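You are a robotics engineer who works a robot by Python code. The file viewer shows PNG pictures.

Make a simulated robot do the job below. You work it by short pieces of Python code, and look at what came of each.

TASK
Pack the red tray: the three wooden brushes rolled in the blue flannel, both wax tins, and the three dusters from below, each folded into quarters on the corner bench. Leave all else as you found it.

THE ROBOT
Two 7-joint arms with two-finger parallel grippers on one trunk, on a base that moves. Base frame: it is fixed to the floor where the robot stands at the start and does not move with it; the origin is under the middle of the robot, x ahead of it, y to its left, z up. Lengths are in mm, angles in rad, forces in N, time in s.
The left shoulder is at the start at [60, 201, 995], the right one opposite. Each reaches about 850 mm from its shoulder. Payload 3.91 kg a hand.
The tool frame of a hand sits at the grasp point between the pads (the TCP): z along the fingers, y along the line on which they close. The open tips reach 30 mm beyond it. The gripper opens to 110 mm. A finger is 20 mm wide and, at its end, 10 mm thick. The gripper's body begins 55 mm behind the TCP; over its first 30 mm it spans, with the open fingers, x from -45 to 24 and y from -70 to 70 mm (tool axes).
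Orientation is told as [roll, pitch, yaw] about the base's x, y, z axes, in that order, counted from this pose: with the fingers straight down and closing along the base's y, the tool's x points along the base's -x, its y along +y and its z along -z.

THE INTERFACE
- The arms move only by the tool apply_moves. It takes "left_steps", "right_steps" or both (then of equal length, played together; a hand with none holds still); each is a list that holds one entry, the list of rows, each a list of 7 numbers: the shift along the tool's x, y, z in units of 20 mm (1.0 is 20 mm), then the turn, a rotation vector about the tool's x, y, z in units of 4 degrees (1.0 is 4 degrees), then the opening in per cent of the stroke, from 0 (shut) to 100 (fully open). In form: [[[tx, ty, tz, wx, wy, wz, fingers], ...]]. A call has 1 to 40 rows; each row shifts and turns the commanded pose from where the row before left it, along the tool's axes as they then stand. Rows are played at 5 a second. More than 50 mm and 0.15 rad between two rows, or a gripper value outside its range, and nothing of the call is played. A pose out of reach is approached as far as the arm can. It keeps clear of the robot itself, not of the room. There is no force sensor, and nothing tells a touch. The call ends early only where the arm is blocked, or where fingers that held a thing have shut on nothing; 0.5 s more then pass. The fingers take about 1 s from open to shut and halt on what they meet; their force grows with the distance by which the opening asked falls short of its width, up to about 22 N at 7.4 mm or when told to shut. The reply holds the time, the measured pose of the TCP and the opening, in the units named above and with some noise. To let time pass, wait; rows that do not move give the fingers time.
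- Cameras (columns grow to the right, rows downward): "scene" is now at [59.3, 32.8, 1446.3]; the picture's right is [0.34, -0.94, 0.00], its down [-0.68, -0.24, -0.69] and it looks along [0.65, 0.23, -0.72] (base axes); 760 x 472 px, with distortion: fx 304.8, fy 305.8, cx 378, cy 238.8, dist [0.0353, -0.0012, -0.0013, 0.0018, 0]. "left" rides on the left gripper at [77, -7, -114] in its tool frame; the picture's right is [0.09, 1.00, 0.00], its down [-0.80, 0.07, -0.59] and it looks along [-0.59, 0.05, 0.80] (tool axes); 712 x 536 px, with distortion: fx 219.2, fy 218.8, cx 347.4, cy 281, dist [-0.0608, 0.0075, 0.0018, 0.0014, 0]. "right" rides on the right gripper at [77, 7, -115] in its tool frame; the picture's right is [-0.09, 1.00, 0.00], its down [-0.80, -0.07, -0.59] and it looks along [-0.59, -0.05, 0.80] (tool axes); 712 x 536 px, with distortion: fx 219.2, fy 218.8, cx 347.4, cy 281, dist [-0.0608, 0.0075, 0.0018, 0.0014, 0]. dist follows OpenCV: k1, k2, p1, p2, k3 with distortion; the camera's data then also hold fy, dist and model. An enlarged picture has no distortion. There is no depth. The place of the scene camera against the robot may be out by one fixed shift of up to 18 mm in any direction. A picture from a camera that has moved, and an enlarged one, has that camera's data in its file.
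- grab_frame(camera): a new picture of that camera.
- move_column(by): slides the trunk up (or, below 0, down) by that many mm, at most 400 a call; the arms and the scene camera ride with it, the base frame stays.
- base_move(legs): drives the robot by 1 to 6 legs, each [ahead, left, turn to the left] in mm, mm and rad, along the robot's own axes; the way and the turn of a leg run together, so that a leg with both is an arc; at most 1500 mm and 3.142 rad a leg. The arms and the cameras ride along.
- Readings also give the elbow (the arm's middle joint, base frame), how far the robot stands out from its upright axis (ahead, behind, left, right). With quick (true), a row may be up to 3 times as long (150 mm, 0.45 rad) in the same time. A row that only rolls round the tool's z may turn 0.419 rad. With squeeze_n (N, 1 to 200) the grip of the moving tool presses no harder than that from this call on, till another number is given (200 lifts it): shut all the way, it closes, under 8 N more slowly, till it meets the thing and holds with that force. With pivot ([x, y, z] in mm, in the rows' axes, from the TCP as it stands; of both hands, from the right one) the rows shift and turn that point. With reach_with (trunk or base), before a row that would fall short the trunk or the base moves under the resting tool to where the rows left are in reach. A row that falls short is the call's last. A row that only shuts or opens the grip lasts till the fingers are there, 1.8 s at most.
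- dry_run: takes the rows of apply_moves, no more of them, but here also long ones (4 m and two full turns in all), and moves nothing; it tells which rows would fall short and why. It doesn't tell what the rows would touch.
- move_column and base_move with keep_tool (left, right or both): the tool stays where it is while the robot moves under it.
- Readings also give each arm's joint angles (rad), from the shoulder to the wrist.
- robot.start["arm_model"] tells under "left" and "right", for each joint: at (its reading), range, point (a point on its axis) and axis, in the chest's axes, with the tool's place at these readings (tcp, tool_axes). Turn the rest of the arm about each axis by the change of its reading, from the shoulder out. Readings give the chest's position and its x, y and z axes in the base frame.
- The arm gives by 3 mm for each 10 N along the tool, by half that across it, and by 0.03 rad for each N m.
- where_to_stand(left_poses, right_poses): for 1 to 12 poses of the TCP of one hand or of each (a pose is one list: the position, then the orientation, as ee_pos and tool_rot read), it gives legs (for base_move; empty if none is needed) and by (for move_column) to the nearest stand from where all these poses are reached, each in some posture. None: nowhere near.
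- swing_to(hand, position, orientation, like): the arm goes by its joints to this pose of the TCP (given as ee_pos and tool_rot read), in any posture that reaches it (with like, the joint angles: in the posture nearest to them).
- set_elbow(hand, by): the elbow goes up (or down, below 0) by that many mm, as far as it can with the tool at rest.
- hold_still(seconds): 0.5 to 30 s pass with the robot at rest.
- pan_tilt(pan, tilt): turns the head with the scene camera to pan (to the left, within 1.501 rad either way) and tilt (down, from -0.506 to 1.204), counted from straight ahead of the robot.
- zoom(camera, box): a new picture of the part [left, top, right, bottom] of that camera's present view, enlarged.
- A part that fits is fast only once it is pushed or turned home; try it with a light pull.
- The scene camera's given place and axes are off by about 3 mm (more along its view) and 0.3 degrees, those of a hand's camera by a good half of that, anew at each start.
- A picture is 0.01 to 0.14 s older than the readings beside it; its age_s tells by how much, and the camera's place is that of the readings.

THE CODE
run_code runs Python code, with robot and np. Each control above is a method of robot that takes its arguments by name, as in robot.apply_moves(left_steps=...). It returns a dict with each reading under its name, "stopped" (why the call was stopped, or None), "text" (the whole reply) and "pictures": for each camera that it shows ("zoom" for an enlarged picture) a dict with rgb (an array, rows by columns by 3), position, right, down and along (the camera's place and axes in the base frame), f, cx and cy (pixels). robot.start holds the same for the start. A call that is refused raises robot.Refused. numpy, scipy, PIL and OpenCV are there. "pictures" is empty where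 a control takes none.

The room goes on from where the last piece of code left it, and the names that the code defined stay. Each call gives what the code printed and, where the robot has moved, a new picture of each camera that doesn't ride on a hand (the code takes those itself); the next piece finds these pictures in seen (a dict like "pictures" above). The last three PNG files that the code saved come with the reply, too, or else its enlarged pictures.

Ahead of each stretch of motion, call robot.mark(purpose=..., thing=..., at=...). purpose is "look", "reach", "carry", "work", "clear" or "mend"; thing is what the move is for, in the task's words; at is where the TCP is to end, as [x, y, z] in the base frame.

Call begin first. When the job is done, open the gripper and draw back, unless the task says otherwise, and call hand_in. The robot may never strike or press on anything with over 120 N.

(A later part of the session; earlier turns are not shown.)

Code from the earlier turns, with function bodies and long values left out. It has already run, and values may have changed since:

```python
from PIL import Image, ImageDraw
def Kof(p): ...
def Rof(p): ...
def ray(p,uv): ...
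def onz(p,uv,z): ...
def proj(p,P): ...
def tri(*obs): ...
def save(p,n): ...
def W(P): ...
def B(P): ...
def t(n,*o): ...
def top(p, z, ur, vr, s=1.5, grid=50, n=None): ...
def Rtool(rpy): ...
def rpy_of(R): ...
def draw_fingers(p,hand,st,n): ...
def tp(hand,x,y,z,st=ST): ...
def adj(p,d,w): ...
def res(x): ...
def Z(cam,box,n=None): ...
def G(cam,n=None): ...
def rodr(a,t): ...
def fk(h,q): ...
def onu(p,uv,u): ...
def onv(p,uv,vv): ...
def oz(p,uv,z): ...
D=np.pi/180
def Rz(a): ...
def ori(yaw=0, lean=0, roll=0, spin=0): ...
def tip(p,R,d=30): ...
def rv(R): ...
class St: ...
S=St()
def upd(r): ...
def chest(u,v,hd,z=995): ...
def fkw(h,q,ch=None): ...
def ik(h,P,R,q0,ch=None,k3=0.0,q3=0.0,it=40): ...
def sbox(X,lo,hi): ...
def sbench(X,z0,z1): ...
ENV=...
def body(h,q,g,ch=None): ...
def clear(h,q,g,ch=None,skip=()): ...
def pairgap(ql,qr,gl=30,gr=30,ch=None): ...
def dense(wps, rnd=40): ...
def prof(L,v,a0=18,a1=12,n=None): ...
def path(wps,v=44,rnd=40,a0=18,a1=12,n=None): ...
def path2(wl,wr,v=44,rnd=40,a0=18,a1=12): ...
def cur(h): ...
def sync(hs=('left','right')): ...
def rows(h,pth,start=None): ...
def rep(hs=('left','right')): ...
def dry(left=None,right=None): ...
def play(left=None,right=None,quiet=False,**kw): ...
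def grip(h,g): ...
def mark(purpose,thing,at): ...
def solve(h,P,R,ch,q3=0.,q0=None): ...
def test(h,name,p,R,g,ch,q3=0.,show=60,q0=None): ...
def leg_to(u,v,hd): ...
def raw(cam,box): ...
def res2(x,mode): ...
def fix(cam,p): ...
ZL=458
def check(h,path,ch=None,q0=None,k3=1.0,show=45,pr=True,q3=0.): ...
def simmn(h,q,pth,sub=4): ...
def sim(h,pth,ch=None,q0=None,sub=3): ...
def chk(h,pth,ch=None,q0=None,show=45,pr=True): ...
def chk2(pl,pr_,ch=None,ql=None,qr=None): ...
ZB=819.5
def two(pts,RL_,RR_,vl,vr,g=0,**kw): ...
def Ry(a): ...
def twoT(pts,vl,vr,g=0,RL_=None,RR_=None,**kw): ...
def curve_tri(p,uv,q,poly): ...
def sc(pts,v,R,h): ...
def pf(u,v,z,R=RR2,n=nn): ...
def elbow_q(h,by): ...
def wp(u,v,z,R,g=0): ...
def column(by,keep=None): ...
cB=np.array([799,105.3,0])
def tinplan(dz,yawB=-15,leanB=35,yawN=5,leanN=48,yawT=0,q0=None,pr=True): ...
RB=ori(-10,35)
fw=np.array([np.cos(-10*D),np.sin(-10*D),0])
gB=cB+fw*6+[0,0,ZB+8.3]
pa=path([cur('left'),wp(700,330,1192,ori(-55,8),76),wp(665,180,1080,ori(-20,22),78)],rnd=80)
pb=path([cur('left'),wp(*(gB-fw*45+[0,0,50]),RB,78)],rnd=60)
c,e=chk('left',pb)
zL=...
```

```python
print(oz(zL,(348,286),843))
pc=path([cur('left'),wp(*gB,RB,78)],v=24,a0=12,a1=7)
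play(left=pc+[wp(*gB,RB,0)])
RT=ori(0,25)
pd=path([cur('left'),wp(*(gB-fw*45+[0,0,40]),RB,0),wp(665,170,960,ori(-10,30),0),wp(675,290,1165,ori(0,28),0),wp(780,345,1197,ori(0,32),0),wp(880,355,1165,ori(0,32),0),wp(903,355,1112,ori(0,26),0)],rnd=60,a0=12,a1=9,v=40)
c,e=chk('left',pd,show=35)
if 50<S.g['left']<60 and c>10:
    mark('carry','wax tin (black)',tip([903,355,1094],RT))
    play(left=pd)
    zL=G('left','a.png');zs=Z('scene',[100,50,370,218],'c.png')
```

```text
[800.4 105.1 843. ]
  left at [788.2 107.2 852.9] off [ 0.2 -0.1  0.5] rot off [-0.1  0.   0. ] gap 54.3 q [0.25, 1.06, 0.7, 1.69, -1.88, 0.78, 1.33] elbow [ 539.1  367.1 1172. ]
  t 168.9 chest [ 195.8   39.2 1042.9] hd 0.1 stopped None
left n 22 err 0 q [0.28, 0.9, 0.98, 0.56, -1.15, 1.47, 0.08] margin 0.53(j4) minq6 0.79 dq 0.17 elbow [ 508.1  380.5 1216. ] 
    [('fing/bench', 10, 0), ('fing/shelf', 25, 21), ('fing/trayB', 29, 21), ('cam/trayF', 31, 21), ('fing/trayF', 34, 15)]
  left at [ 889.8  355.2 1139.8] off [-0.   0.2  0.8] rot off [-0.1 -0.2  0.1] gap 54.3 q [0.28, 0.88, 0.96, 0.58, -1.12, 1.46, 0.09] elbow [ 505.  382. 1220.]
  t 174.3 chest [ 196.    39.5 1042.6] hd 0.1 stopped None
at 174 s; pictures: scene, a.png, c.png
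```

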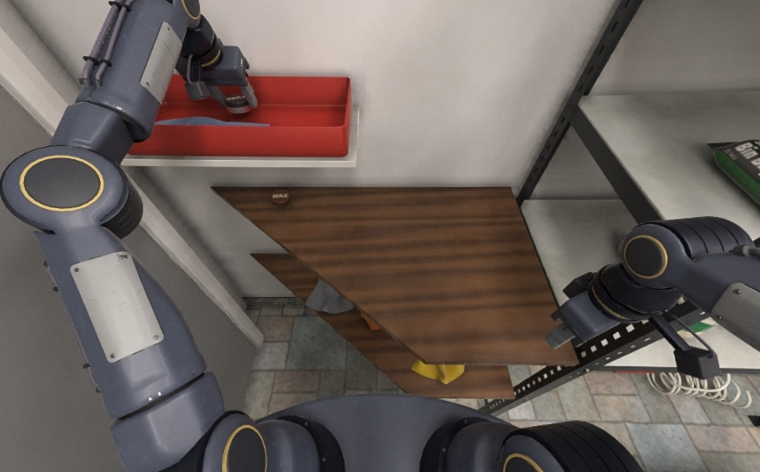

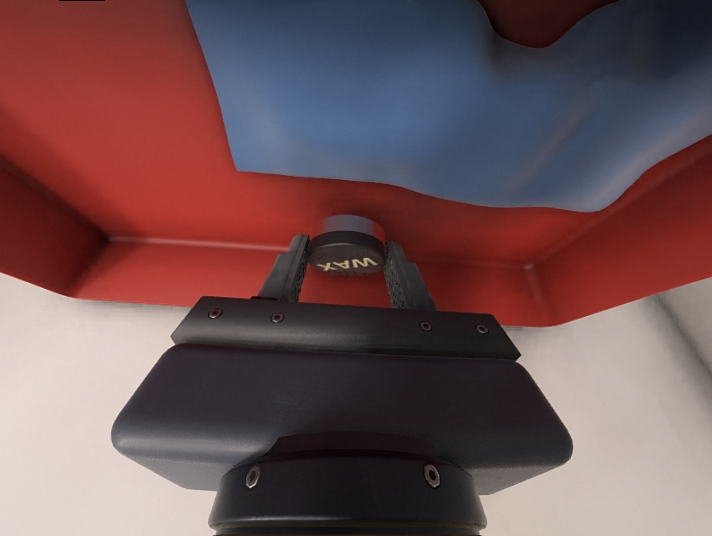

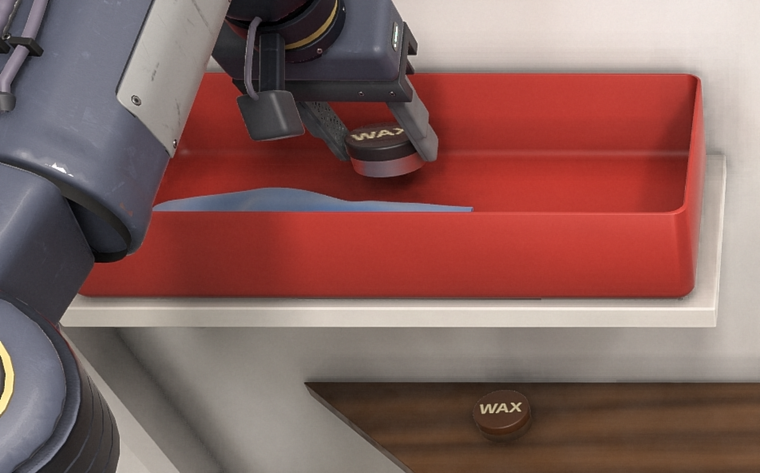

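```python
RT=ori(0,26)
play(left=path([cur('left'),wp(904,355,1095,RT,0)],a0=8,a1=4))
mark('clear','wax tin (black)',tip([875,355,1165],RT))
play(left=grip('left',72),quiet=True)
RN=ori(-8,48);fn=np.array([np.cos(-8*D),np.sin(-8*D),0]);gN=np.array([892,334.2,ZB+9.8])+fn*9
pe=path([cur('left'),wp(880,355,1160,ori(0,31),72),wp(775,350,1195,ori(0,32),76),wp(668,345,1160,ori(-8,28),78),wp(660,350,945,ori(-8,36),78),wp(*(gN-fn*75+[0,0,32]),RN,78)],rnd=60,a0=12)
c,e=chk('left',pe,show=35)
pf_=path([pe[-1],wp(*gN,RN,78)],v=24,a0=12,a1=7);c2,e2=chk('left',pf_,q0=S.qs[-1],show=35)
if c>12:
    mark('reach','wax tin (brown)',tip(gN,RN))
    play(left=pe)
    zL=Z('left',[200,120,500,345],'b.png');zs=Z('scene',[100,50,370,218],'c.png')
```

```text
left at [ 890.8  355.3 1122.8] off [-0.   0.3  0.8] rot off [-0.1 -0.2  0.1] gap 54.3 q [0.31, 0.88, 0.96, 0.65, -1.12, 1.41, 0.12] elbow [ 501.6  390.5 1216. ]
  t 175.3 chest [ 196.    39.5 1042.6] hd 0.1 stopped None
left n 19 err 0 q [0.76, 0.81, 0.64, 1.74, -2.19, 0.26, 1.32] margin 0.39(j1) minq6 0.15 dq 0.50 elbow [ 429.8  479.  1205.2] 
    [('fing/shelf', 18, 0), ('cam/trayF', 23, 0), ('fing/trayF', 31, 5), ('fing/trayB', 32, 0), ('fing/bench', 34, 18)]
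left n 6 err 0 q [0.51, 0.96, 0.4, 1.43, -1.94, 0.16, 1.17] margin 0.69(j5) minq6 0.16 dq 0.07 elbow [ 494.7  435.1 1178.5] 
    [('fing/bench', 2, 5), ('fore/shelf', 15, 5), ('wrist/shelf', 23, 4), ('cam/bench', 31, 5)]
  left at [805.  345.9 881.4] off [ 0.5 -0.6  0. ] rot off [ 0.1  0.1 -0.2] gap 77.5 q [0.83, 0.85, 0.76, 1.74, -2.11, 0.33, 1.18] elbow [ 424.   494.3 1189. ]
  t 180.5 chest [ 195.6   39.7 1043.2] hd 0.1 stopped None
at 180 s; pictures: scene, b.png, c.png
```

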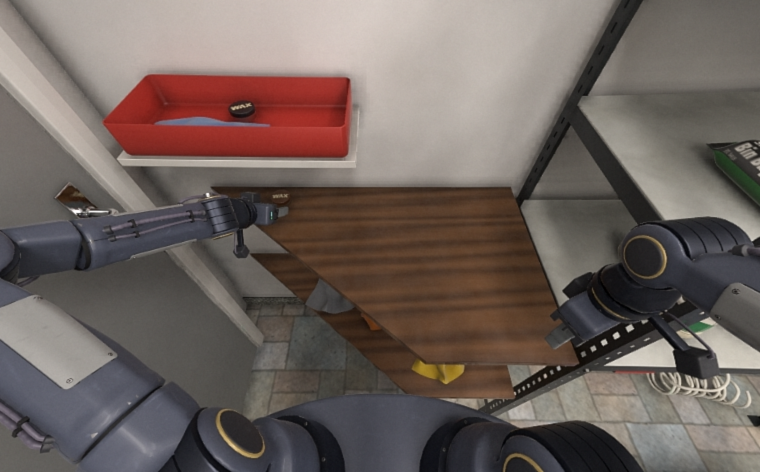

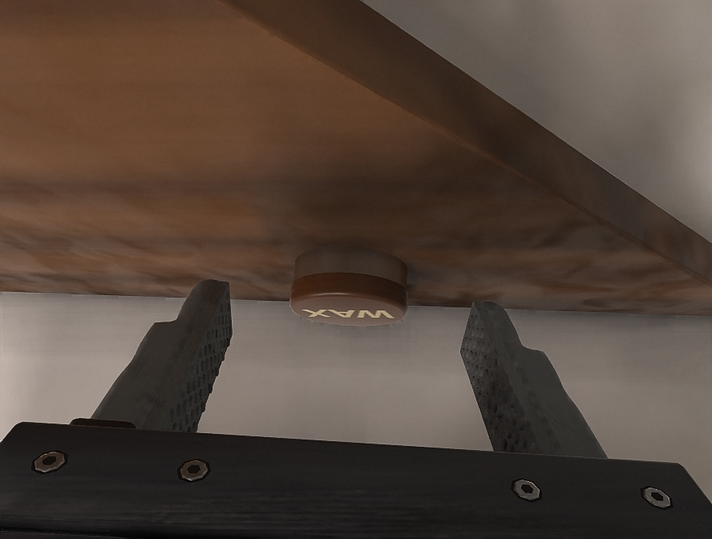

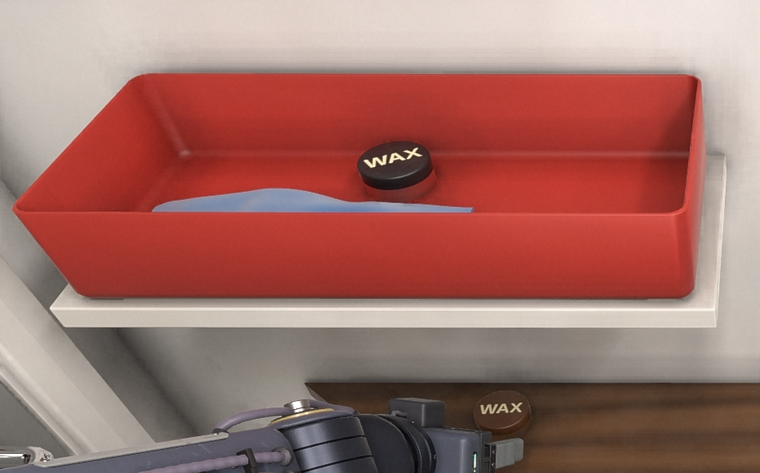

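```python
t('brown',(zs,(501,408)),(zL,(347,314)))
pf_=path([cur('left'),wp(*gN,RN,78)],v=24,a0=12,a1=7);c2,e2=chk('left',pf_,show=35);q=S.qs[-1]
RT=ori(5,28)
pg=path([wp(*gN,RN,0),wp(*(gN-fn*75+[0,0,25]),RN,0),wp(660,335,905,ori(-8,38),0),wp(665,380,1165,ori(0,28),0),wp(780,430,1200,ori(5,34),0),wp(880,445,1165,ori(5,34),0),wp(903,448,1101,RT,0)],rnd=60,a0=12,a1=7,v=40)
c,e=chk('left',pg,q0=q,show=35)
if c2>12:
    play(left=pf_+[wp(*gN,RN,0)])
    zL=Z('left',[200,120,500,345],'b.png')
```

```text
brown [892.5 334.7 843.3] [0.1 0.1]
left n 6 err 0 q [0.63, 1.01, 0.6, 1.43, -1.89, 0.27, 0.98] margin 0.77(j5) minq6 0.27 dq 0.07 elbow [ 485.6  460.1 1153.9] 
    [('fing/bench', 2, 5), ('fore/shelf', 18, 5), ('wrist/shelf', 23, 4), ('cam/bench', 31, 5)]
left n 25 err 461 q [2.23, -0.89, 1.57, 1.02, 1.03, 1.3, -0.74] margin 0.02(j1) minq6 0.19 dq 0.48 elbow [ 415.1  118.9 1314.7] 
    [('fing/bench', 6, 0), ('fore/shelf', 20, 0), ('wrist/shelf', 24, 0)]
  left at [879.2 335.8 849.7] off [ 0.3 -0.2  0.3] rot off [ 0.1 -0.  -0.1] gap 54.7 q [0.63, 1.01, 0.61, 1.44, -1.9, 0.27, 0.98] elbow [ 484.8  461.8 1154. ]
  t 183.5 chest [ 195.8   39.7 1043.2] hd 0.1 stopped None
at 184 s; pictures: scene, b.png
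```

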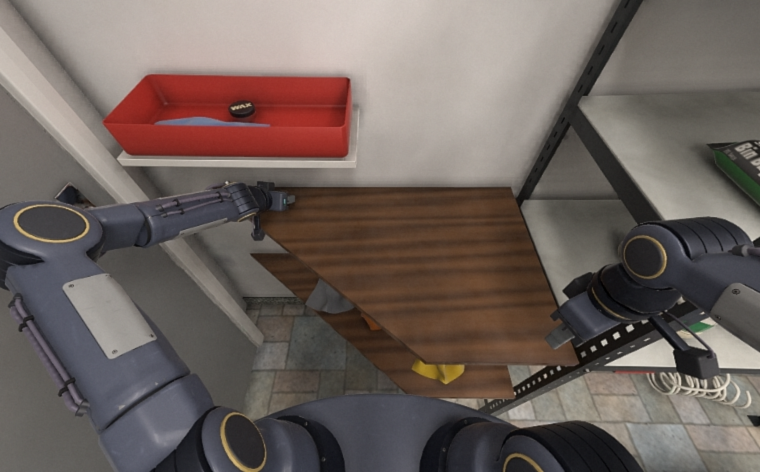

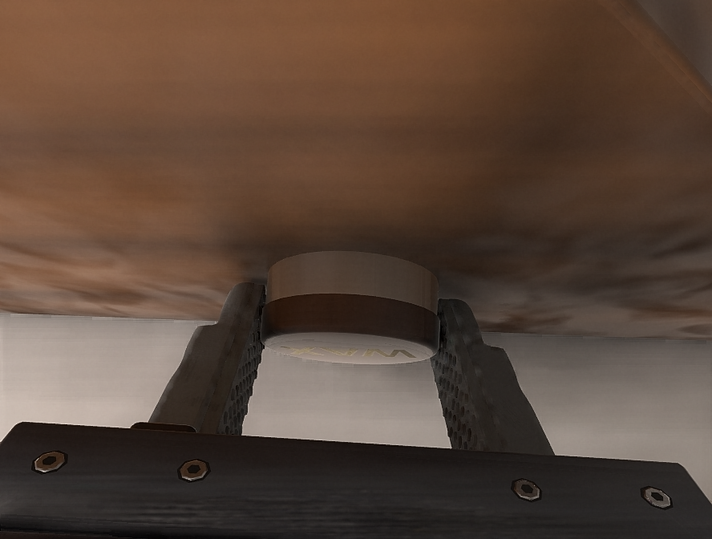

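```python
pg=path([cur('left'),wp(*(gN-fn*75+[0,0,25]),RN,0),wp(700,330,890,ori(-8,28),0),wp(688,360,1170,ori(0,18),0),wp(780,420,1202,ori(5,28),0),wp(880,445,1165,ori(5,34),0),wp(903,448,1101,RT,0)],rnd=50,a0=12,a1=7,v=40)
c,e=chk('left',pg,show=40)
print(S.qs.round(2)[::2].tolist())
tins=np.array([p[0]+p[1][:,2]*22 for p in pg]);print(np.minimum(ENV['shelf'](tins),ENV['trayF'](tins)).round().tolist())
```

```text
left n 23 err 0 q [0.37, 0.89, 0.87, 0.46, -1.04, 1.4, -0.03] margin 0.43(j4) minq6 0.28 dq 0.37 elbow [ 499.4  402.8 1209.7] 
    [('fing/bench', 6, 0), ('fing/shelf', 13, 22), ('cam/trayF', 15, 22), ('fore/shelf', 20, 0), ('wrist/shelf', 24, 0), ('fing/trayB', 28, 22), ('body/trayL', 37, 22), ('fing/trayF', 38, 15)]
[[0.66, 0.99, 0.63, 1.48, -1.95, 0.28, 1.03], [0.8, 0.87, 0.72, 1.7, -2.07, 0.33, 1.15], [0.75, 0.61, 0.62, 1.89, -1.52, 0.33, 0.8], [0.87, 0.46, 0.83, 1.95, -1.07, 0.57, 0.45], [0.95, 0.33, 1.0, 1.83, -0.78, 0.81, 0.26], [0.95, 0.25, 1.07, 1.63, -0.63, 1.08, 0.17], [0.85, 0.26, 1.08, 1.38, -0.63, 1.37, 0.16], [0.7, 0.38, 1.04, 1.12, -0.76, 1.47, 0.16], [0.57, 0.55, 0.97, 0.87, -0.9, 1.42, 0.12], [0.45, 0.73, 0.92, 0.65, -1.0, 1.36, 0.04], [0.4, 0.84, 0.89, 0.53, -1.03, 1.39, -0.01], [0.37, 0.89, 0.87, 0.46, -1.04, 1.4, -0.03]]
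[217.0, 209.0, 198.0, 186.0, 174.0, 162.0, 142.0, 111.0, 81.0, 64.0, 64.0, 72.0, 70.0, 61.0, 50.0, 50.0, 59.0, 81.0, 85.0, 64.0, 45.0, 32.0, 25.0]
at 184 s; pictures: none, as the robot has not moved
```

```python
mark('carry','wax tin (brown)',pg[-1][0])
play(left=pg)
zL=Z('left',[150,120,560,420],'b.png');zs=Z('scene',[100,50,370,218],'c.png')
```

```text
left at [ 889.   447.3 1127.5] off [0.  0.5 0. ] rot off [ 0.1 -0.   0. ] gap 54.7 q [0.37, 0.88, 0.87, 0.48, -1.03, 1.4, -0.02] elbow [ 496.9  404.8 1212. ]
  t 188.6 chest [ 196.    39.7 1042.8] hd 0.1 stopped None
at 189 s; pictures: scene, b.png, c.png
```

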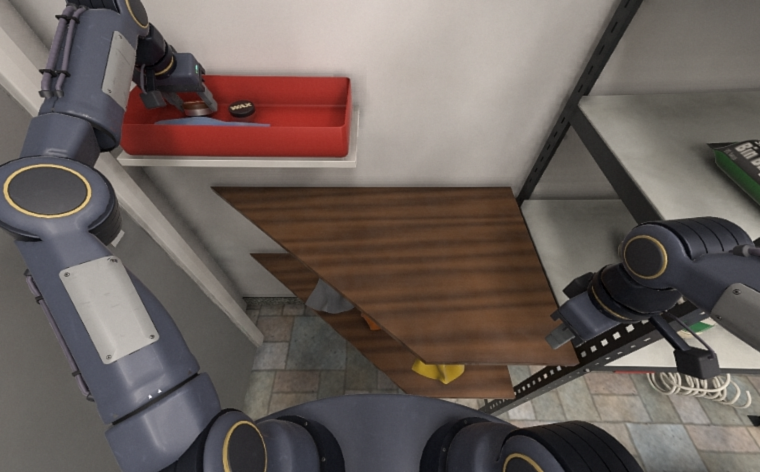

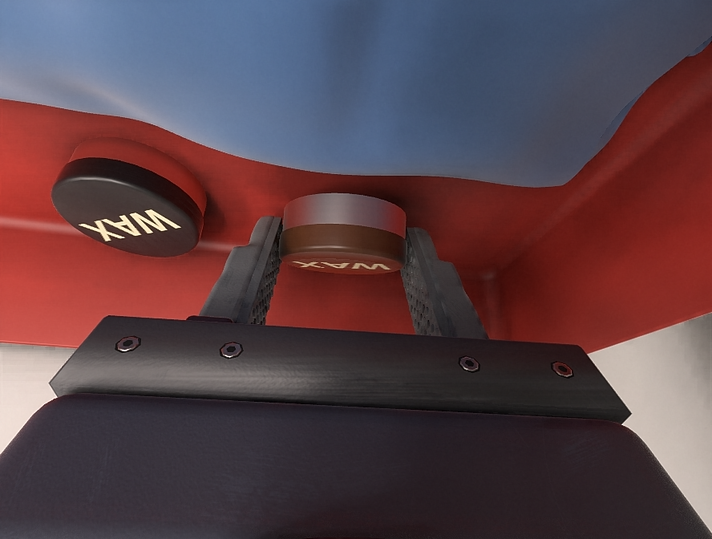

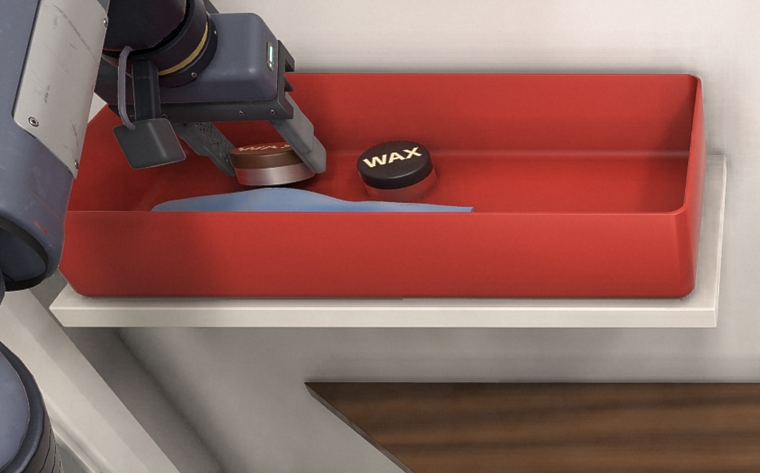

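```python
P,R,_=cur('left')
play(left=[(P+[0,0,-2],R,0)],quiet=True)
mark('clear','wax tin (brown)',tip([780,420,1200],RT))
play(left=grip('left',72))
pe=path([cur('left'),wp(880,445,1165,ori(5,34),72),wp(775,420,1200,ori(0,28),60),wp(680,360,1165,ori(-20,14),45),wp(590,290,930,ori(-45,10),36)],rnd=70,a0=12)
c,e=chk('left',pe,show=35)
if c>12 and e<3:
    play(left=pe)
    zL=G('left','b.png');zs=Z('scene',[100,50,370,218],'c.png')
```

```text
left at [ 888.8  447.3 1125.8] off [-0.2  0.6  0.3] rot off [ 0.1 -0.   0. ] gap 71.4 q [0.38, 0.88, 0.87, 0.49, -1.03, 1.4, -0.02] elbow [ 496.4  406.1 1212. ]
  t 190.0 chest [ 195.9   39.7 1042.8] hd 0.1 stopped None
left n 16 err 0 q [1.06, 0.38, 1.15, 2.05, -0.74, 0.94, -0.32] margin 0.47(j6) minq6 0.94 dq 0.15 elbow [ 315.1  451.3 1300. ] 
    [('cam/trayF', 22, 0), ('fing/shelf', 22, 0), ('fing/trayB', 29, 0)]
  left at [586.8 293.6 958.7] off [ 0.5 -0.1 -0.8] rot off [-0.1 -0.3  0. ] gap 35.7 q [1.08, 0.39, 1.17, 2.05, -0.75, 0.94, -0.31] elbow [ 314.6  455.6 1297. ]
  t 194.6 chest [ 195.2   39.6 1043.2] hd 0.1 stopped None
at 195 s; pictures: scene, b.png, c.png
```

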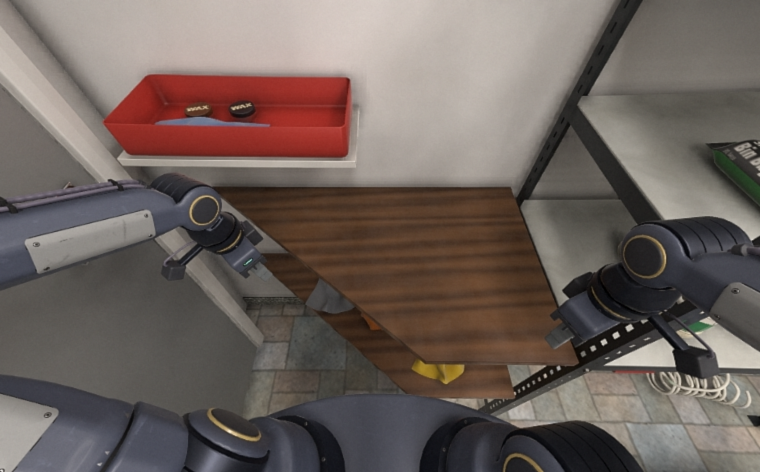

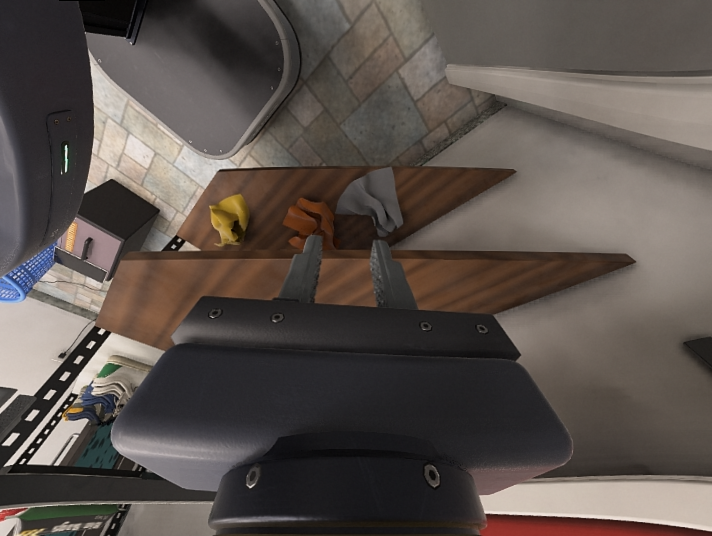

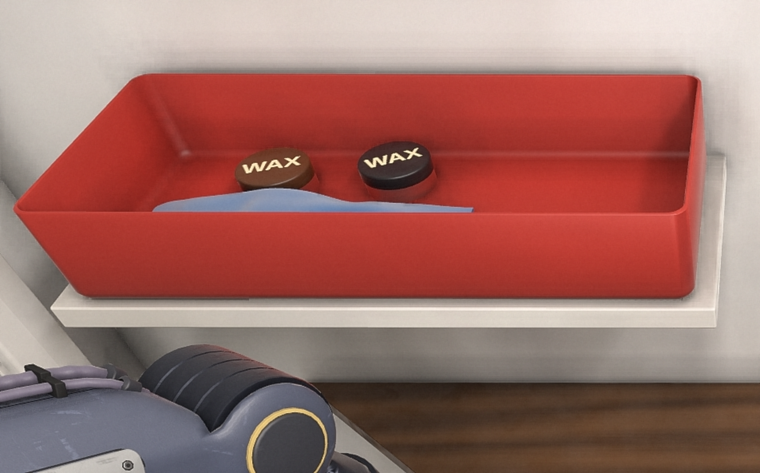

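```python
dG=Z('left',[315,155,435,245]);dO=Z('left',[255,178,375,268]);dY=Z('left',[170,175,290,265])
top(dG,ZL+2,(690,960),(80,340),3,n='a.png');top(dO,ZL+2,(620,890),(-110,150),3,n='b.png');top(dY,ZL+2,(450,720),(-320,-30),3,n='c.png')
```

```text
at 195 s; pictures: a.png, b.png, c.png
```

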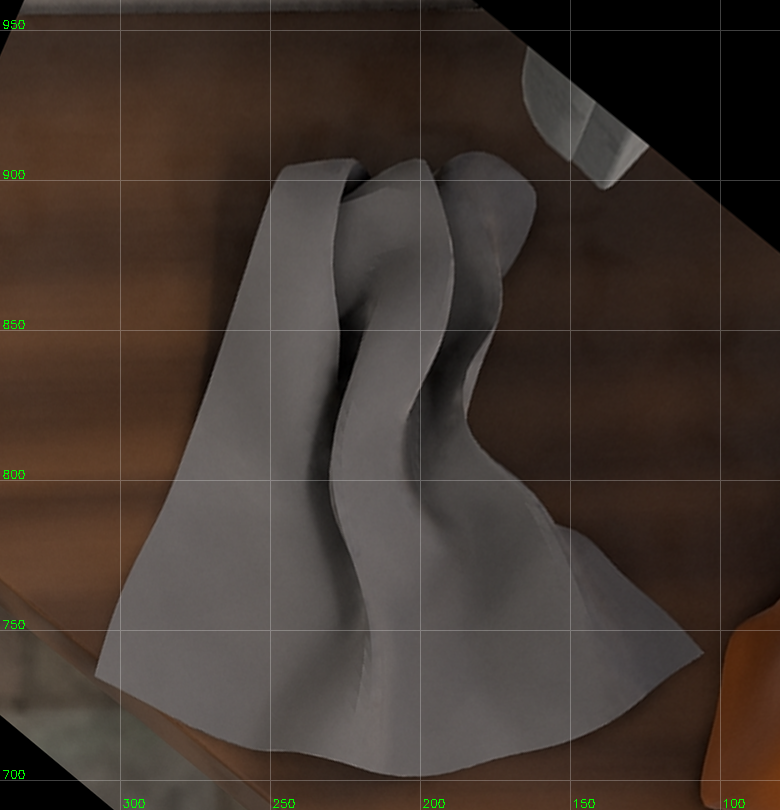

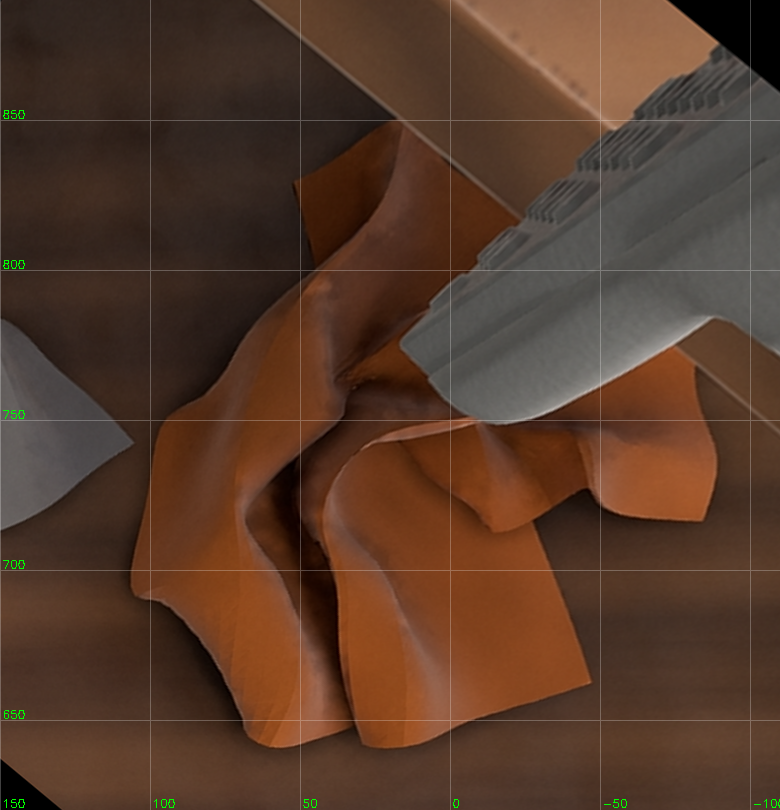

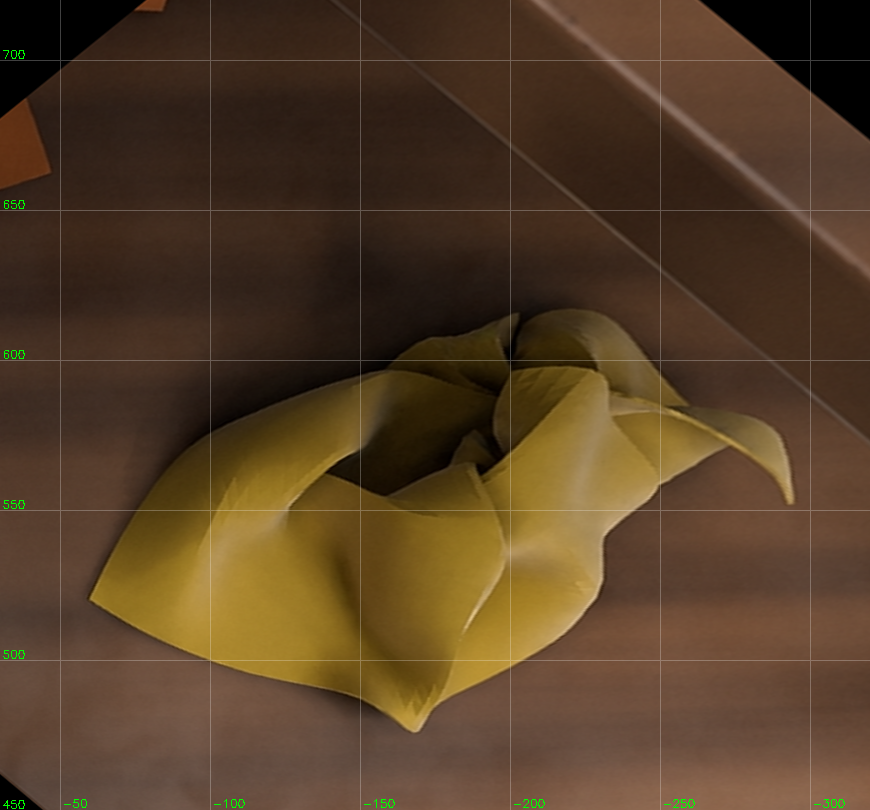

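```python
def hv(a): return np.array([np.cos(a*D),np.sin(a*D),0])
def pinchR(nin,lean=0):   # closing along heading nin; camera on the left of it; lean>0: hand leans to that side
    return ori(nin-90,lean)
for zt in(604,650):
    ch=(np.array([S.c[0],S.c[1],zt]),S.C);print(zt)
    for q3 in(0,.8):
        test('left','grey',[750,280,ZL],pinchR(-22),34,ch,q3)
        test('left','yellow',[532,-86,ZL],pinchR(-28,15),34,ch,q3)
        test('left','orange',[673,-20,ZL],ori(17,35),34,ch,q3)
        test('left','orange2',[673,-20,ZL],ori(-73,30),34,ch,q3)
    test('right','wait',[520,-240,875],ori(30,45),40,ch)
```

```text
604
grey         e0 [0.01, 0.73, -0.0, 1.36, -0.4, 1.08, -1.77] [479.1 329.3 839.6] [('fore/bench', 21), ('wrist/bench', 52)]
yellow       e0 [-0.75, 0.79, -0.0, 1.74, -0.0, 0.78, -1.29] [429.3 168.9 884. ] [('fore/bench', -21)]
orange       e0 [-0.8, 0.89, -0.0, 1.74, -1.18, 0.86, 1.95] [436.9 136.4 868.5] [('fore/bench', -13), ('cam/low', 48), ('body/low', 57)]
orange2      e0 [-0.39, 0.74, 0.0, 1.75, 0.19, 0.47, -1.07] [463.  244.9 869.4] [('fore/bench', 7)]
grey         e0 [0.47, 0.87, 0.8, 1.36, -0.97, 1.33, -1.46] [484.2 424.9 768.3] [('fore/bench', 40), ('wrist/bench', 52)]
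yellow       e0 [-0.19, 0.97, 0.8, 1.74, -0.79, 0.98, -0.69] [527.9 255.4 800.9] [('fore/bench', 6)]
orange       e0 [-0.24, 1.09, 0.8, 1.74, -1.66, 1.4, 2.05] [545.2 227.  774.4] [('fore/bench', 19), ('upper/bench', 42), ('cam/low', 48), ('body/low', 57)]
orange2      e0 [0.16, 0.91, 0.8, 1.75, -0.92, 0.65, -0.21] [517.1 352.6 783.3] [('fore/bench', 43)]
wait         e0 [0.01, -0.45, 0.0, 1.48, 0.09, 1.45, -0.63] [ 108.5 -266.9  890.8] [('body/rack', 21), ('wrist/rack', 30), ('fore/rack', 32), ('cam/rack', 57)]
650
grey         e0 [0.04, 0.8, -0.0, 1.39, -0.42, 0.98, -1.76] [496.2 331.  867.2] [('fore/bench', 14), ('wrist/bench', 52)]
yellow       e0 [-0.72, 0.88, 0.0, 1.77, -0.01, 0.66, -1.31] [450.  152.3 910.9] [('fore/bench', -38)]
orange       e0 [-0.77, 0.99, -0.0, 1.75, -1.3, 0.81, 2.09] [456.5 118.4 891.5] [('fore/bench', -33), ('cam/low', 48), ('body/low', 57)]
orange2      e0 [-0.36, 0.83, -0.0, 1.77, 0.27, 0.36, -1.19] [487.9 236.3 893.7] [('fore/bench', -8)]
grey         e0 [0.5, 0.96, 0.8, 1.39, -1.05, 1.26, -1.42] [494.9 432.4 788. ] [('fore/bench', 37), ('wrist/bench', 52)]
yellow       e0 [-0.15, 1.09, 0.8, 1.77, -0.94, 0.93, -0.61] [549.5 252.  812.9] [('fore/bench', -6), ('upper/bench', 53)]
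orange       e0 [-0.2, 1.22, 0.8, 1.75, -1.78, 1.41, 2.11] [564.3 223.  781.6] [('fore/bench', 9), ('upper/bench', 24), ('cam/low', 48), ('body/low', 57)]
orange2      e0 [0.21, 1.03, 0.8, 1.77, -1.12, 0.61, -0.11] [536.8 356.2 793.2] [('fore/bench', 37)]
wait         e0 [0.14, -0.5, 0.0, 1.66, 0.18, 1.34, -0.76] [  93.2 -244.1  935.9] [('body/rack', 21), ('wrist/rack', 30), ('fore/rack', 32), ('cam/rack', 57)]
at 195 s; pictures: none, as the robot has not moved
```

```python
RG=pinchR(-22)
wl=[cur('left'),wp(622,338,935,RG,34)]
wr=[cur('right'),wp(505,-205,885,ori(10,45),40)]
pl,pr=path2(wl,wr)
c,e=chk2(pl,pr)
for dz in(0,-100,-200,-300,-400):
    ch=(S.c+[0,0,dz],S.C);cl=clear('left',S.ql,34,ch);q,e_=solve('right',pr[-1][0],pr[-1][1],ch,0,S.qr);cr_=clear('right',q,40,ch)
    print(dz,[(k,round(d)) for k,d in cl.items() if d<45],q.round(2).tolist(),[(k,round(d)) for k,d in cr_.items() if d<45])
```

```text
left n 11 err 0 q [1.01, 0.65, 1.25, 1.81, -0.99, 1.35, -1.41] margin 0.62(j4) minq6 0.98 dq 0.12 elbow [ 361.2  495.3 1237.3] 
    []
right n 11 err 139 q [0.0, 0.06, -0.65, 2.63, -0.69, -0.57, -0.2] margin 0.02(j4) minq6 0.07 dq 0.24 elbow [ 275.  -278.7 1360.2] 
    [('body/rack', 38, 10)]
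   pair (283, 'upper', 'upper', 0)
0 [] [0.64, 0.05, 0.0, 2.63, -0.65, -0.54, -0.26] [(('body', 'rack'), 37)]
-100 [] [0.33, -0.54, -0.0, 2.63, 0.43, 0.26, -1.02] []
-200 [(('body', 'bench'), 33)] [-0.05, -0.72, 0.0, 2.4, -0.26, 0.7, -0.14] []
-300 [(('body', 'bench'), 40)] [-0.42, -0.68, -0.0, 2.09, -0.47, 1.09, 0.18] []
-400 [] [-0.7, -0.54, 0.0, 1.73, -0.59, 1.42, 0.31] []
at 195 s; pictures: none, as the robot has not moved
```

```python
wr=[cur('right'),wp(600,-205,885,ori(8,36),40)]
wl=[cur('left'),wp(615,342,935,RG,34)]
pl,pr=path2(wl,wr)
c,e=chk2(pl,pr);ok=c>20 and e<3
for dz in(0,-100,-200,-300,-400):
    ch=(S.c+[0,0,dz],S.C);cl=clear('left',S.ql,34,ch);q,e_=solve('right',pr[-1][0],pr[-1][1],ch,0,S.qr);cr_=clear('right',q,40,ch)
    print(dz,[(k,round(d)) for k,d in cl.items() if d<45],q.round(2).tolist(),round(e_),[(k,round(d)) for k,d in cr_.items() if d<45]);ok&=e_<2 and min(cl.values())>20 and min(cr_.values())>20
if ok:
    mark('reach','grey duster',tip([750,282,ZL],RG))
    play(left=pl,right=pr)
    column(-400,'right')
    L1=G('left','a.png')
```

```text
left n 11 err 0 q [1.04, 0.63, 1.26, 1.83, -0.98, 1.34, -1.42] margin 0.62(j4) minq6 0.98 dq 0.13 elbow [ 353.1  496.4 1240.2] 
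    []
right n 11 err 0 q [-0.76, 0.44, -1.13, 2.46, -0.97, -0.37, 0.61] margin 0.20(j4) minq6 0.11 dq 0.68 elbow [ 358.6 -174.  1364.7] 
    []
   pair (283, 'upper', 'upper', 0)
0 [] [0.22, 0.22, 0.0, 2.46, 0.34, -0.21, -0.83] 0 []
-100 [] [0.06, -0.11, 0.0, 2.34, -0.57, 0.31, 0.18] 0 []
-200 [(('body', 'bench'), 41)] [-0.1, -0.27, -0.0, 2.12, -0.41, 0.71, 0.08] 0 []
-300 [] [-0.26, -0.29, 0.0, 1.83, -0.41, 1.06, 0.11] 0 []
-400 [] [-0.41, -0.21, 0.0, 1.47, -0.44, 1.38, 0.13] 0 []
  left at [615.7 341.6 964.1] off [ 0.7 -0.4 -0.9] rot off [-0.1  0.  -0.1] gap 35.7 q [1.04, 0.63, 1.27, 1.84, -0.98, 1.34, -1.42] elbow [ 353.2  497.4 1240. ]
  right at [ 582.8 -207.1  909.9] off [0.3 0.3 0.6] rot off [ 0.2  0.  -0. ] gap 39.1 q [-0.75, 0.42, -1.12, 2.46, -0.97, -0.35, 0.6] elbow [ 354.9 -179.7 1366. ]
  t 198.3 chest [ 195.8   40.  1042.9] hd 0.1 stopped None
  left at [614.5 340.9 565.6] off [-0.5 -1.1  0.6] rot off [-0.1  0.  -0.1] gap 35.7 q [1.05, 0.63, 1.27, 1.84, -0.98, 1.34, -1.42] elbow [352.9 496.4 841. ]
  right at [ 582.3 -206.9  910.8] off [-0.3  0.5  1.5] rot off [0.2 0.1 0.1] gap 39.1 q [-1.01, -0.24, -0.43, 1.46, -0.61, 1.46, 0.26] elbow [ 212.6 -339.2  929. ]
  t 204.7 chest [195.   39.4 643.5] hd 0.1 stopped None
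at 205 s; pictures: scene, a.png
```

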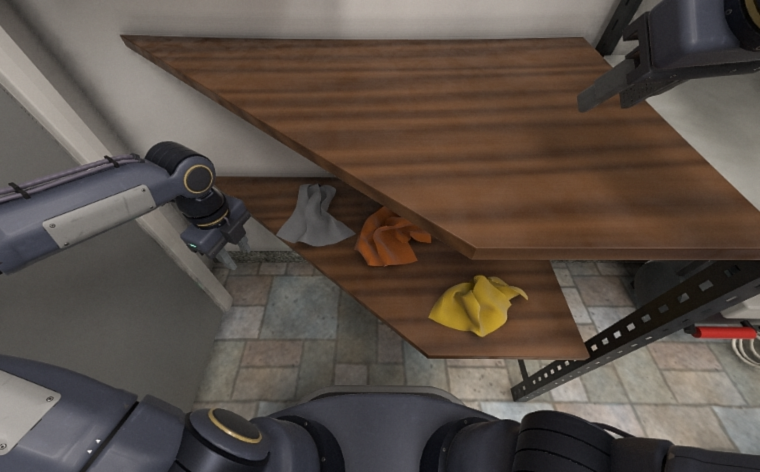

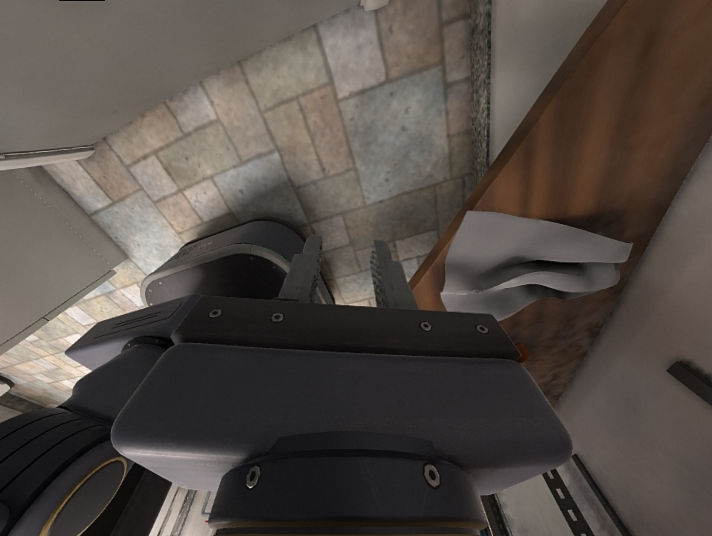

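```python
sG=Z('scene',[255,175,382,254],'a.png');hG=Z('left',[415,185,575,305],'b.png')
sO=Z('scene',[335,195,462,274]);sY=Z('scene',[415,265,542,344])
Image.fromarray(np.vstack([sO['rgb'],sY['rgb']])).save('c.png')
```

```text
at 205 s; pictures: a.png, b.png, c.png
```

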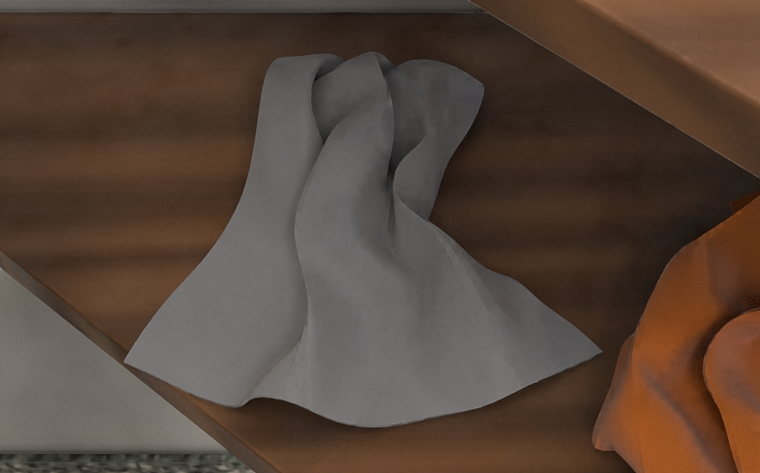

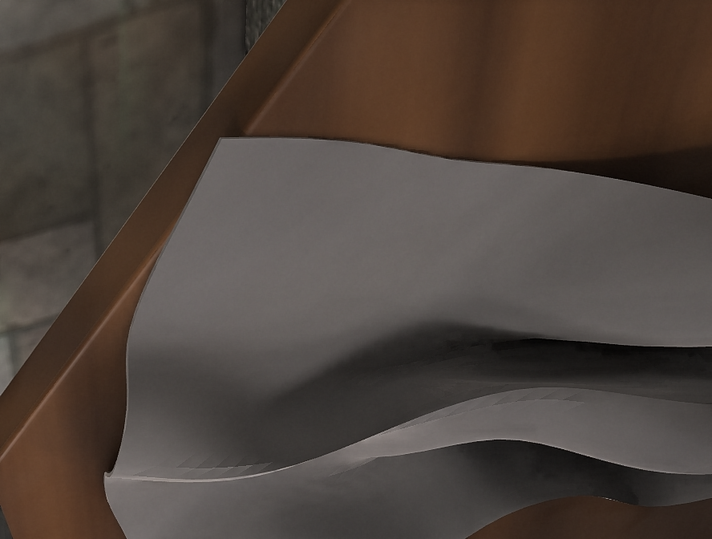

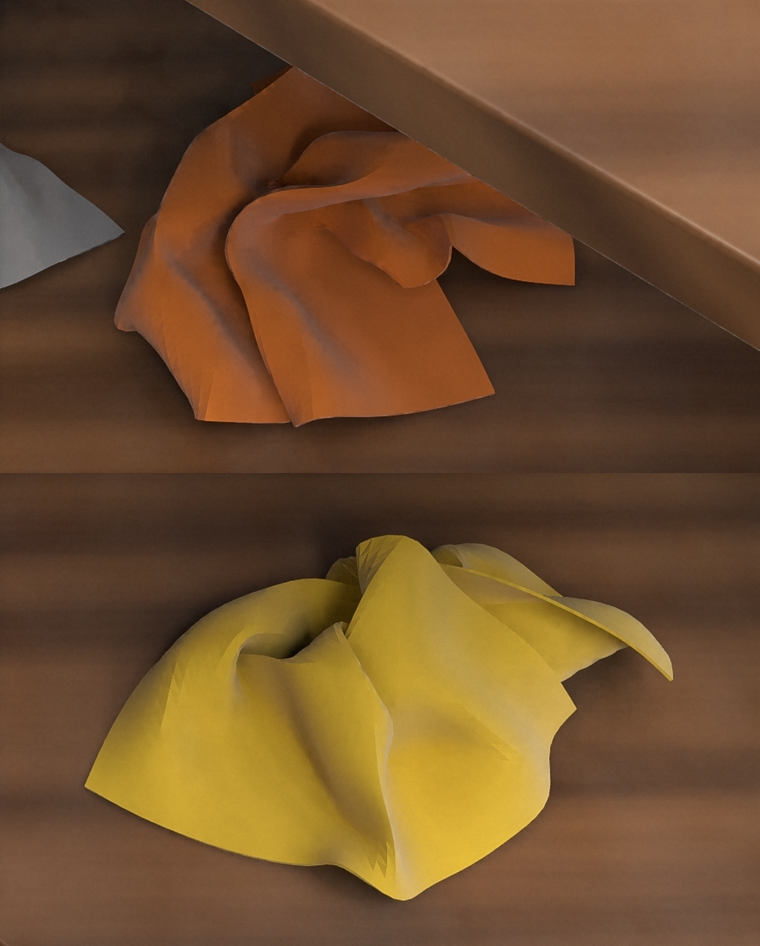

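```python
c0=t('corner',(sG,(124,362)),(hG,(219,138)))
t('corner2',(sG,(602,351)),(dG,proj(dG,B([742,106,460]))[0]))
t('corner3',(sG,(124,362)),(dG,proj(dG,B([735,308.3,460]))[0]))
zz=c0[2]
for uv in[(175,225),(135,310),(300,139),(400,149),(245,132),(160,255),(80,355)]: print(uv,oz(hG,uv,zz))
```

```text
corner [733.1 309.7 460.5] [1. 1.]
corner2 [741.1 106.9 462.1] [0.1 0.1]
corner3 [733.8 308.8 461.8] [0.6 0.6]
(175, 225) [721.5 289.5 460.5]
(135, 310) [710.7 266.3 460.5]
(300, 139) [751.3 304.1 460.5]
(400, 149) [775.4 294.  460.5]
(245, 132) [738.2 309.9 460.5]
(160, 255) [717.6 281.7 460.5]
(80, 355) [694.9 255.6 460.5]
at 205 s; pictures: none, as the robot has not moved
```

```python
RG=pinchR(-27)
gG=np.array([733.3,309.5,0])+20*hv(-117)+25*hv(-27)
pa=path([cur('left'),wp(*gG[:2],505,RG,32),wp(*gG[:2],474,RG,32)],rnd=20,v=36,a1=10)
pa+=path([pa[-1],wp(*gG[:2],460.8,RG,32)],a0=7,a1=3)
c,e=chk('left',pa)
if c>15:
    play(left=pa)
    zL=Z('left',[250,160,450,310],'a.png')
```

```text
left n 10 err 0 q [0.59, 1.03, 1.01, 1.4, -1.2, 1.39, -1.45] margin 0.55(j6) minq6 1.36 dq 0.12 elbow [492.6 452.6 752.1] 
    [('fore/bench', -4, 3), ('wrist/bench', 0, 3), ('fing/low', 3, 9)]
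at 205 s; pictures: none, as the robot has not moved
```

```python
pa=path([cur('left'),wp(670,315,480,RG,32),wp(*gG[:2],476,RG,32)],rnd=40,v=36,a1=10)
pa+=path([pa[-1],wp(*gG[:2],460.8,RG,32)],a0=7,a1=3)
c,e=chk('left',pa)
if c>15:
    play(left=pa)
    zL=Z('left',[250,160,450,310],'a.png')
```

```text
left n 10 err 0 q [0.59, 1.03, 1.01, 1.4, -1.2, 1.39, -1.45] margin 0.59(j6) minq6 1.34 dq 0.10 elbow [492.6 452.7 752. ] 
    [('fing/low', 3, 9), ('fore/bench', 26, 6), ('wrist/bench', 33, 4)]
  left at [746.1 278.8 491.9] off [-0.4 -1.6  1.1] rot off [-0.2 -0.1  0.2] gap 31.5 q [0.59, 1.02, 1.01, 1.41, -1.19, 1.38, -1.44] elbow [492.3 452.9 755. ]
  t 207.6 chest [195.2  39.5 642.7] hd 0.1 stopped None
at 208 s; pictures: scene, a.png
```

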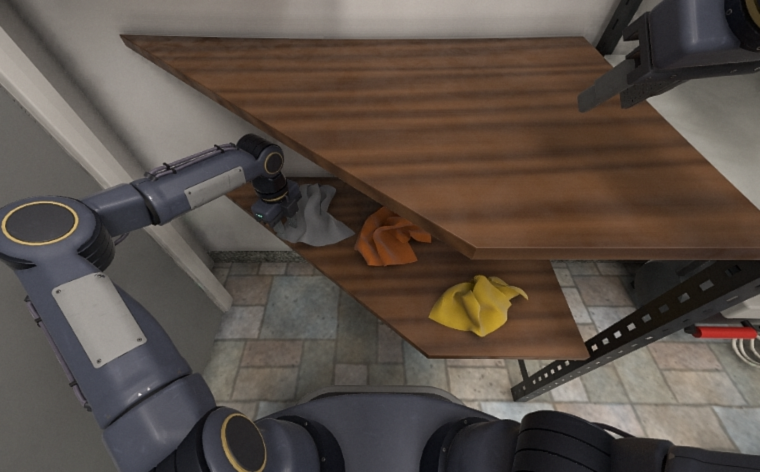

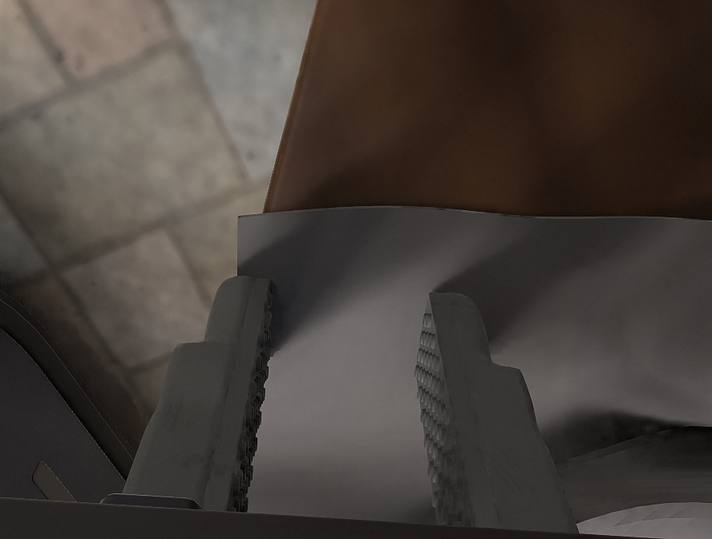

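```python
play(left=[wp(*gG[:2],459.8,RG,32)],quiet=True)
play(left=grip('left',0))
zL=Z('left',[250,160,450,310],'a.png')
```

```text
left at [746.7 279.  491.8] off [ 0.2 -1.3  2. ] rot off [-0.1 -0.1  0.1] gap 0.0 q [0.59, 1.02, 1.01, 1.4, -1.19, 1.39, -1.44] elbow [492.3 452.9 755. ]
  t 209.7 chest [195.2  39.4 642.8] hd 0.1 stopped None
at 210 s; pictures: scene, a.png
```

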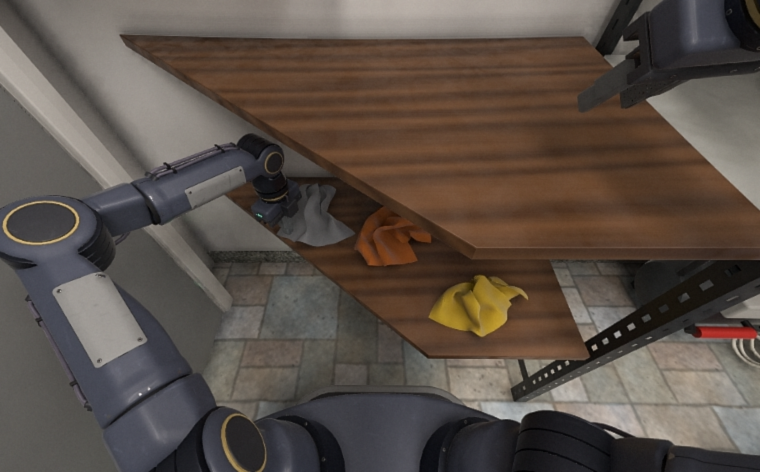

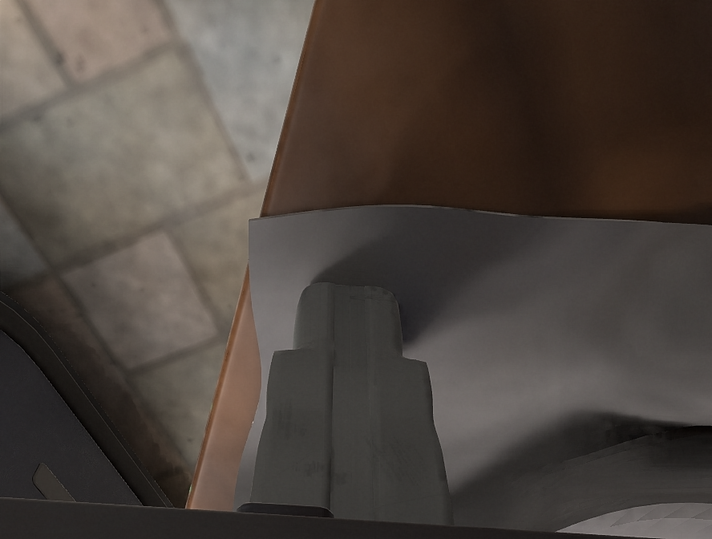

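```python
gG2=np.array([735.3,308.5,0])+24*hv(-117)+31*hv(-27)
mark('mend','grey duster',tip([*gG2[:2],461],RG))
play(left=[wp(*gG[:2],466,RG,0),wp(*gG2[:2],470,RG,42),wp(*gG2[:2],470,RG,42),wp(*gG2[:2],469,RG,42),wp(*gG2[:2],466,RG,42),wp(*gG2[:2],461,RG,42),wp(*gG2[:2],458.0,RG,42)])
zA=Z('left',[250,160,450,310],'a.png')
play(left=[wp(*gG2[:2],458.0,RG,gg) for gg in(38,34,30,26,22)])
zL=Z('left',[250,160,450,310],'b.png')
```

```text
left at [751.9 271.2 491.6] off [-0.1 -1.9  3.6] rot off [0.1 0.1 0.2] gap 42.6 q [0.56, 1.03, 0.99, 1.38, -1.19, 1.39, -1.44] elbow [499.2 445.3 754. ]
  t 211.4 chest [195.   39.3 643. ] hd 0.1 stopped None
  left at [752.1 271.1 491.6] off [ 0.1 -1.9  3.6] rot off [ 0.1 -0.1  0.2] gap 21.3 q [0.56, 1.03, 0.99, 1.38, -1.19, 1.39, -1.44] elbow [498.3 445.6 754. ]
  t 213.6 chest [194.9  39.2 642.8] hd 0.1 stopped None
at 214 s; pictures: scene, a.png, b.png
```

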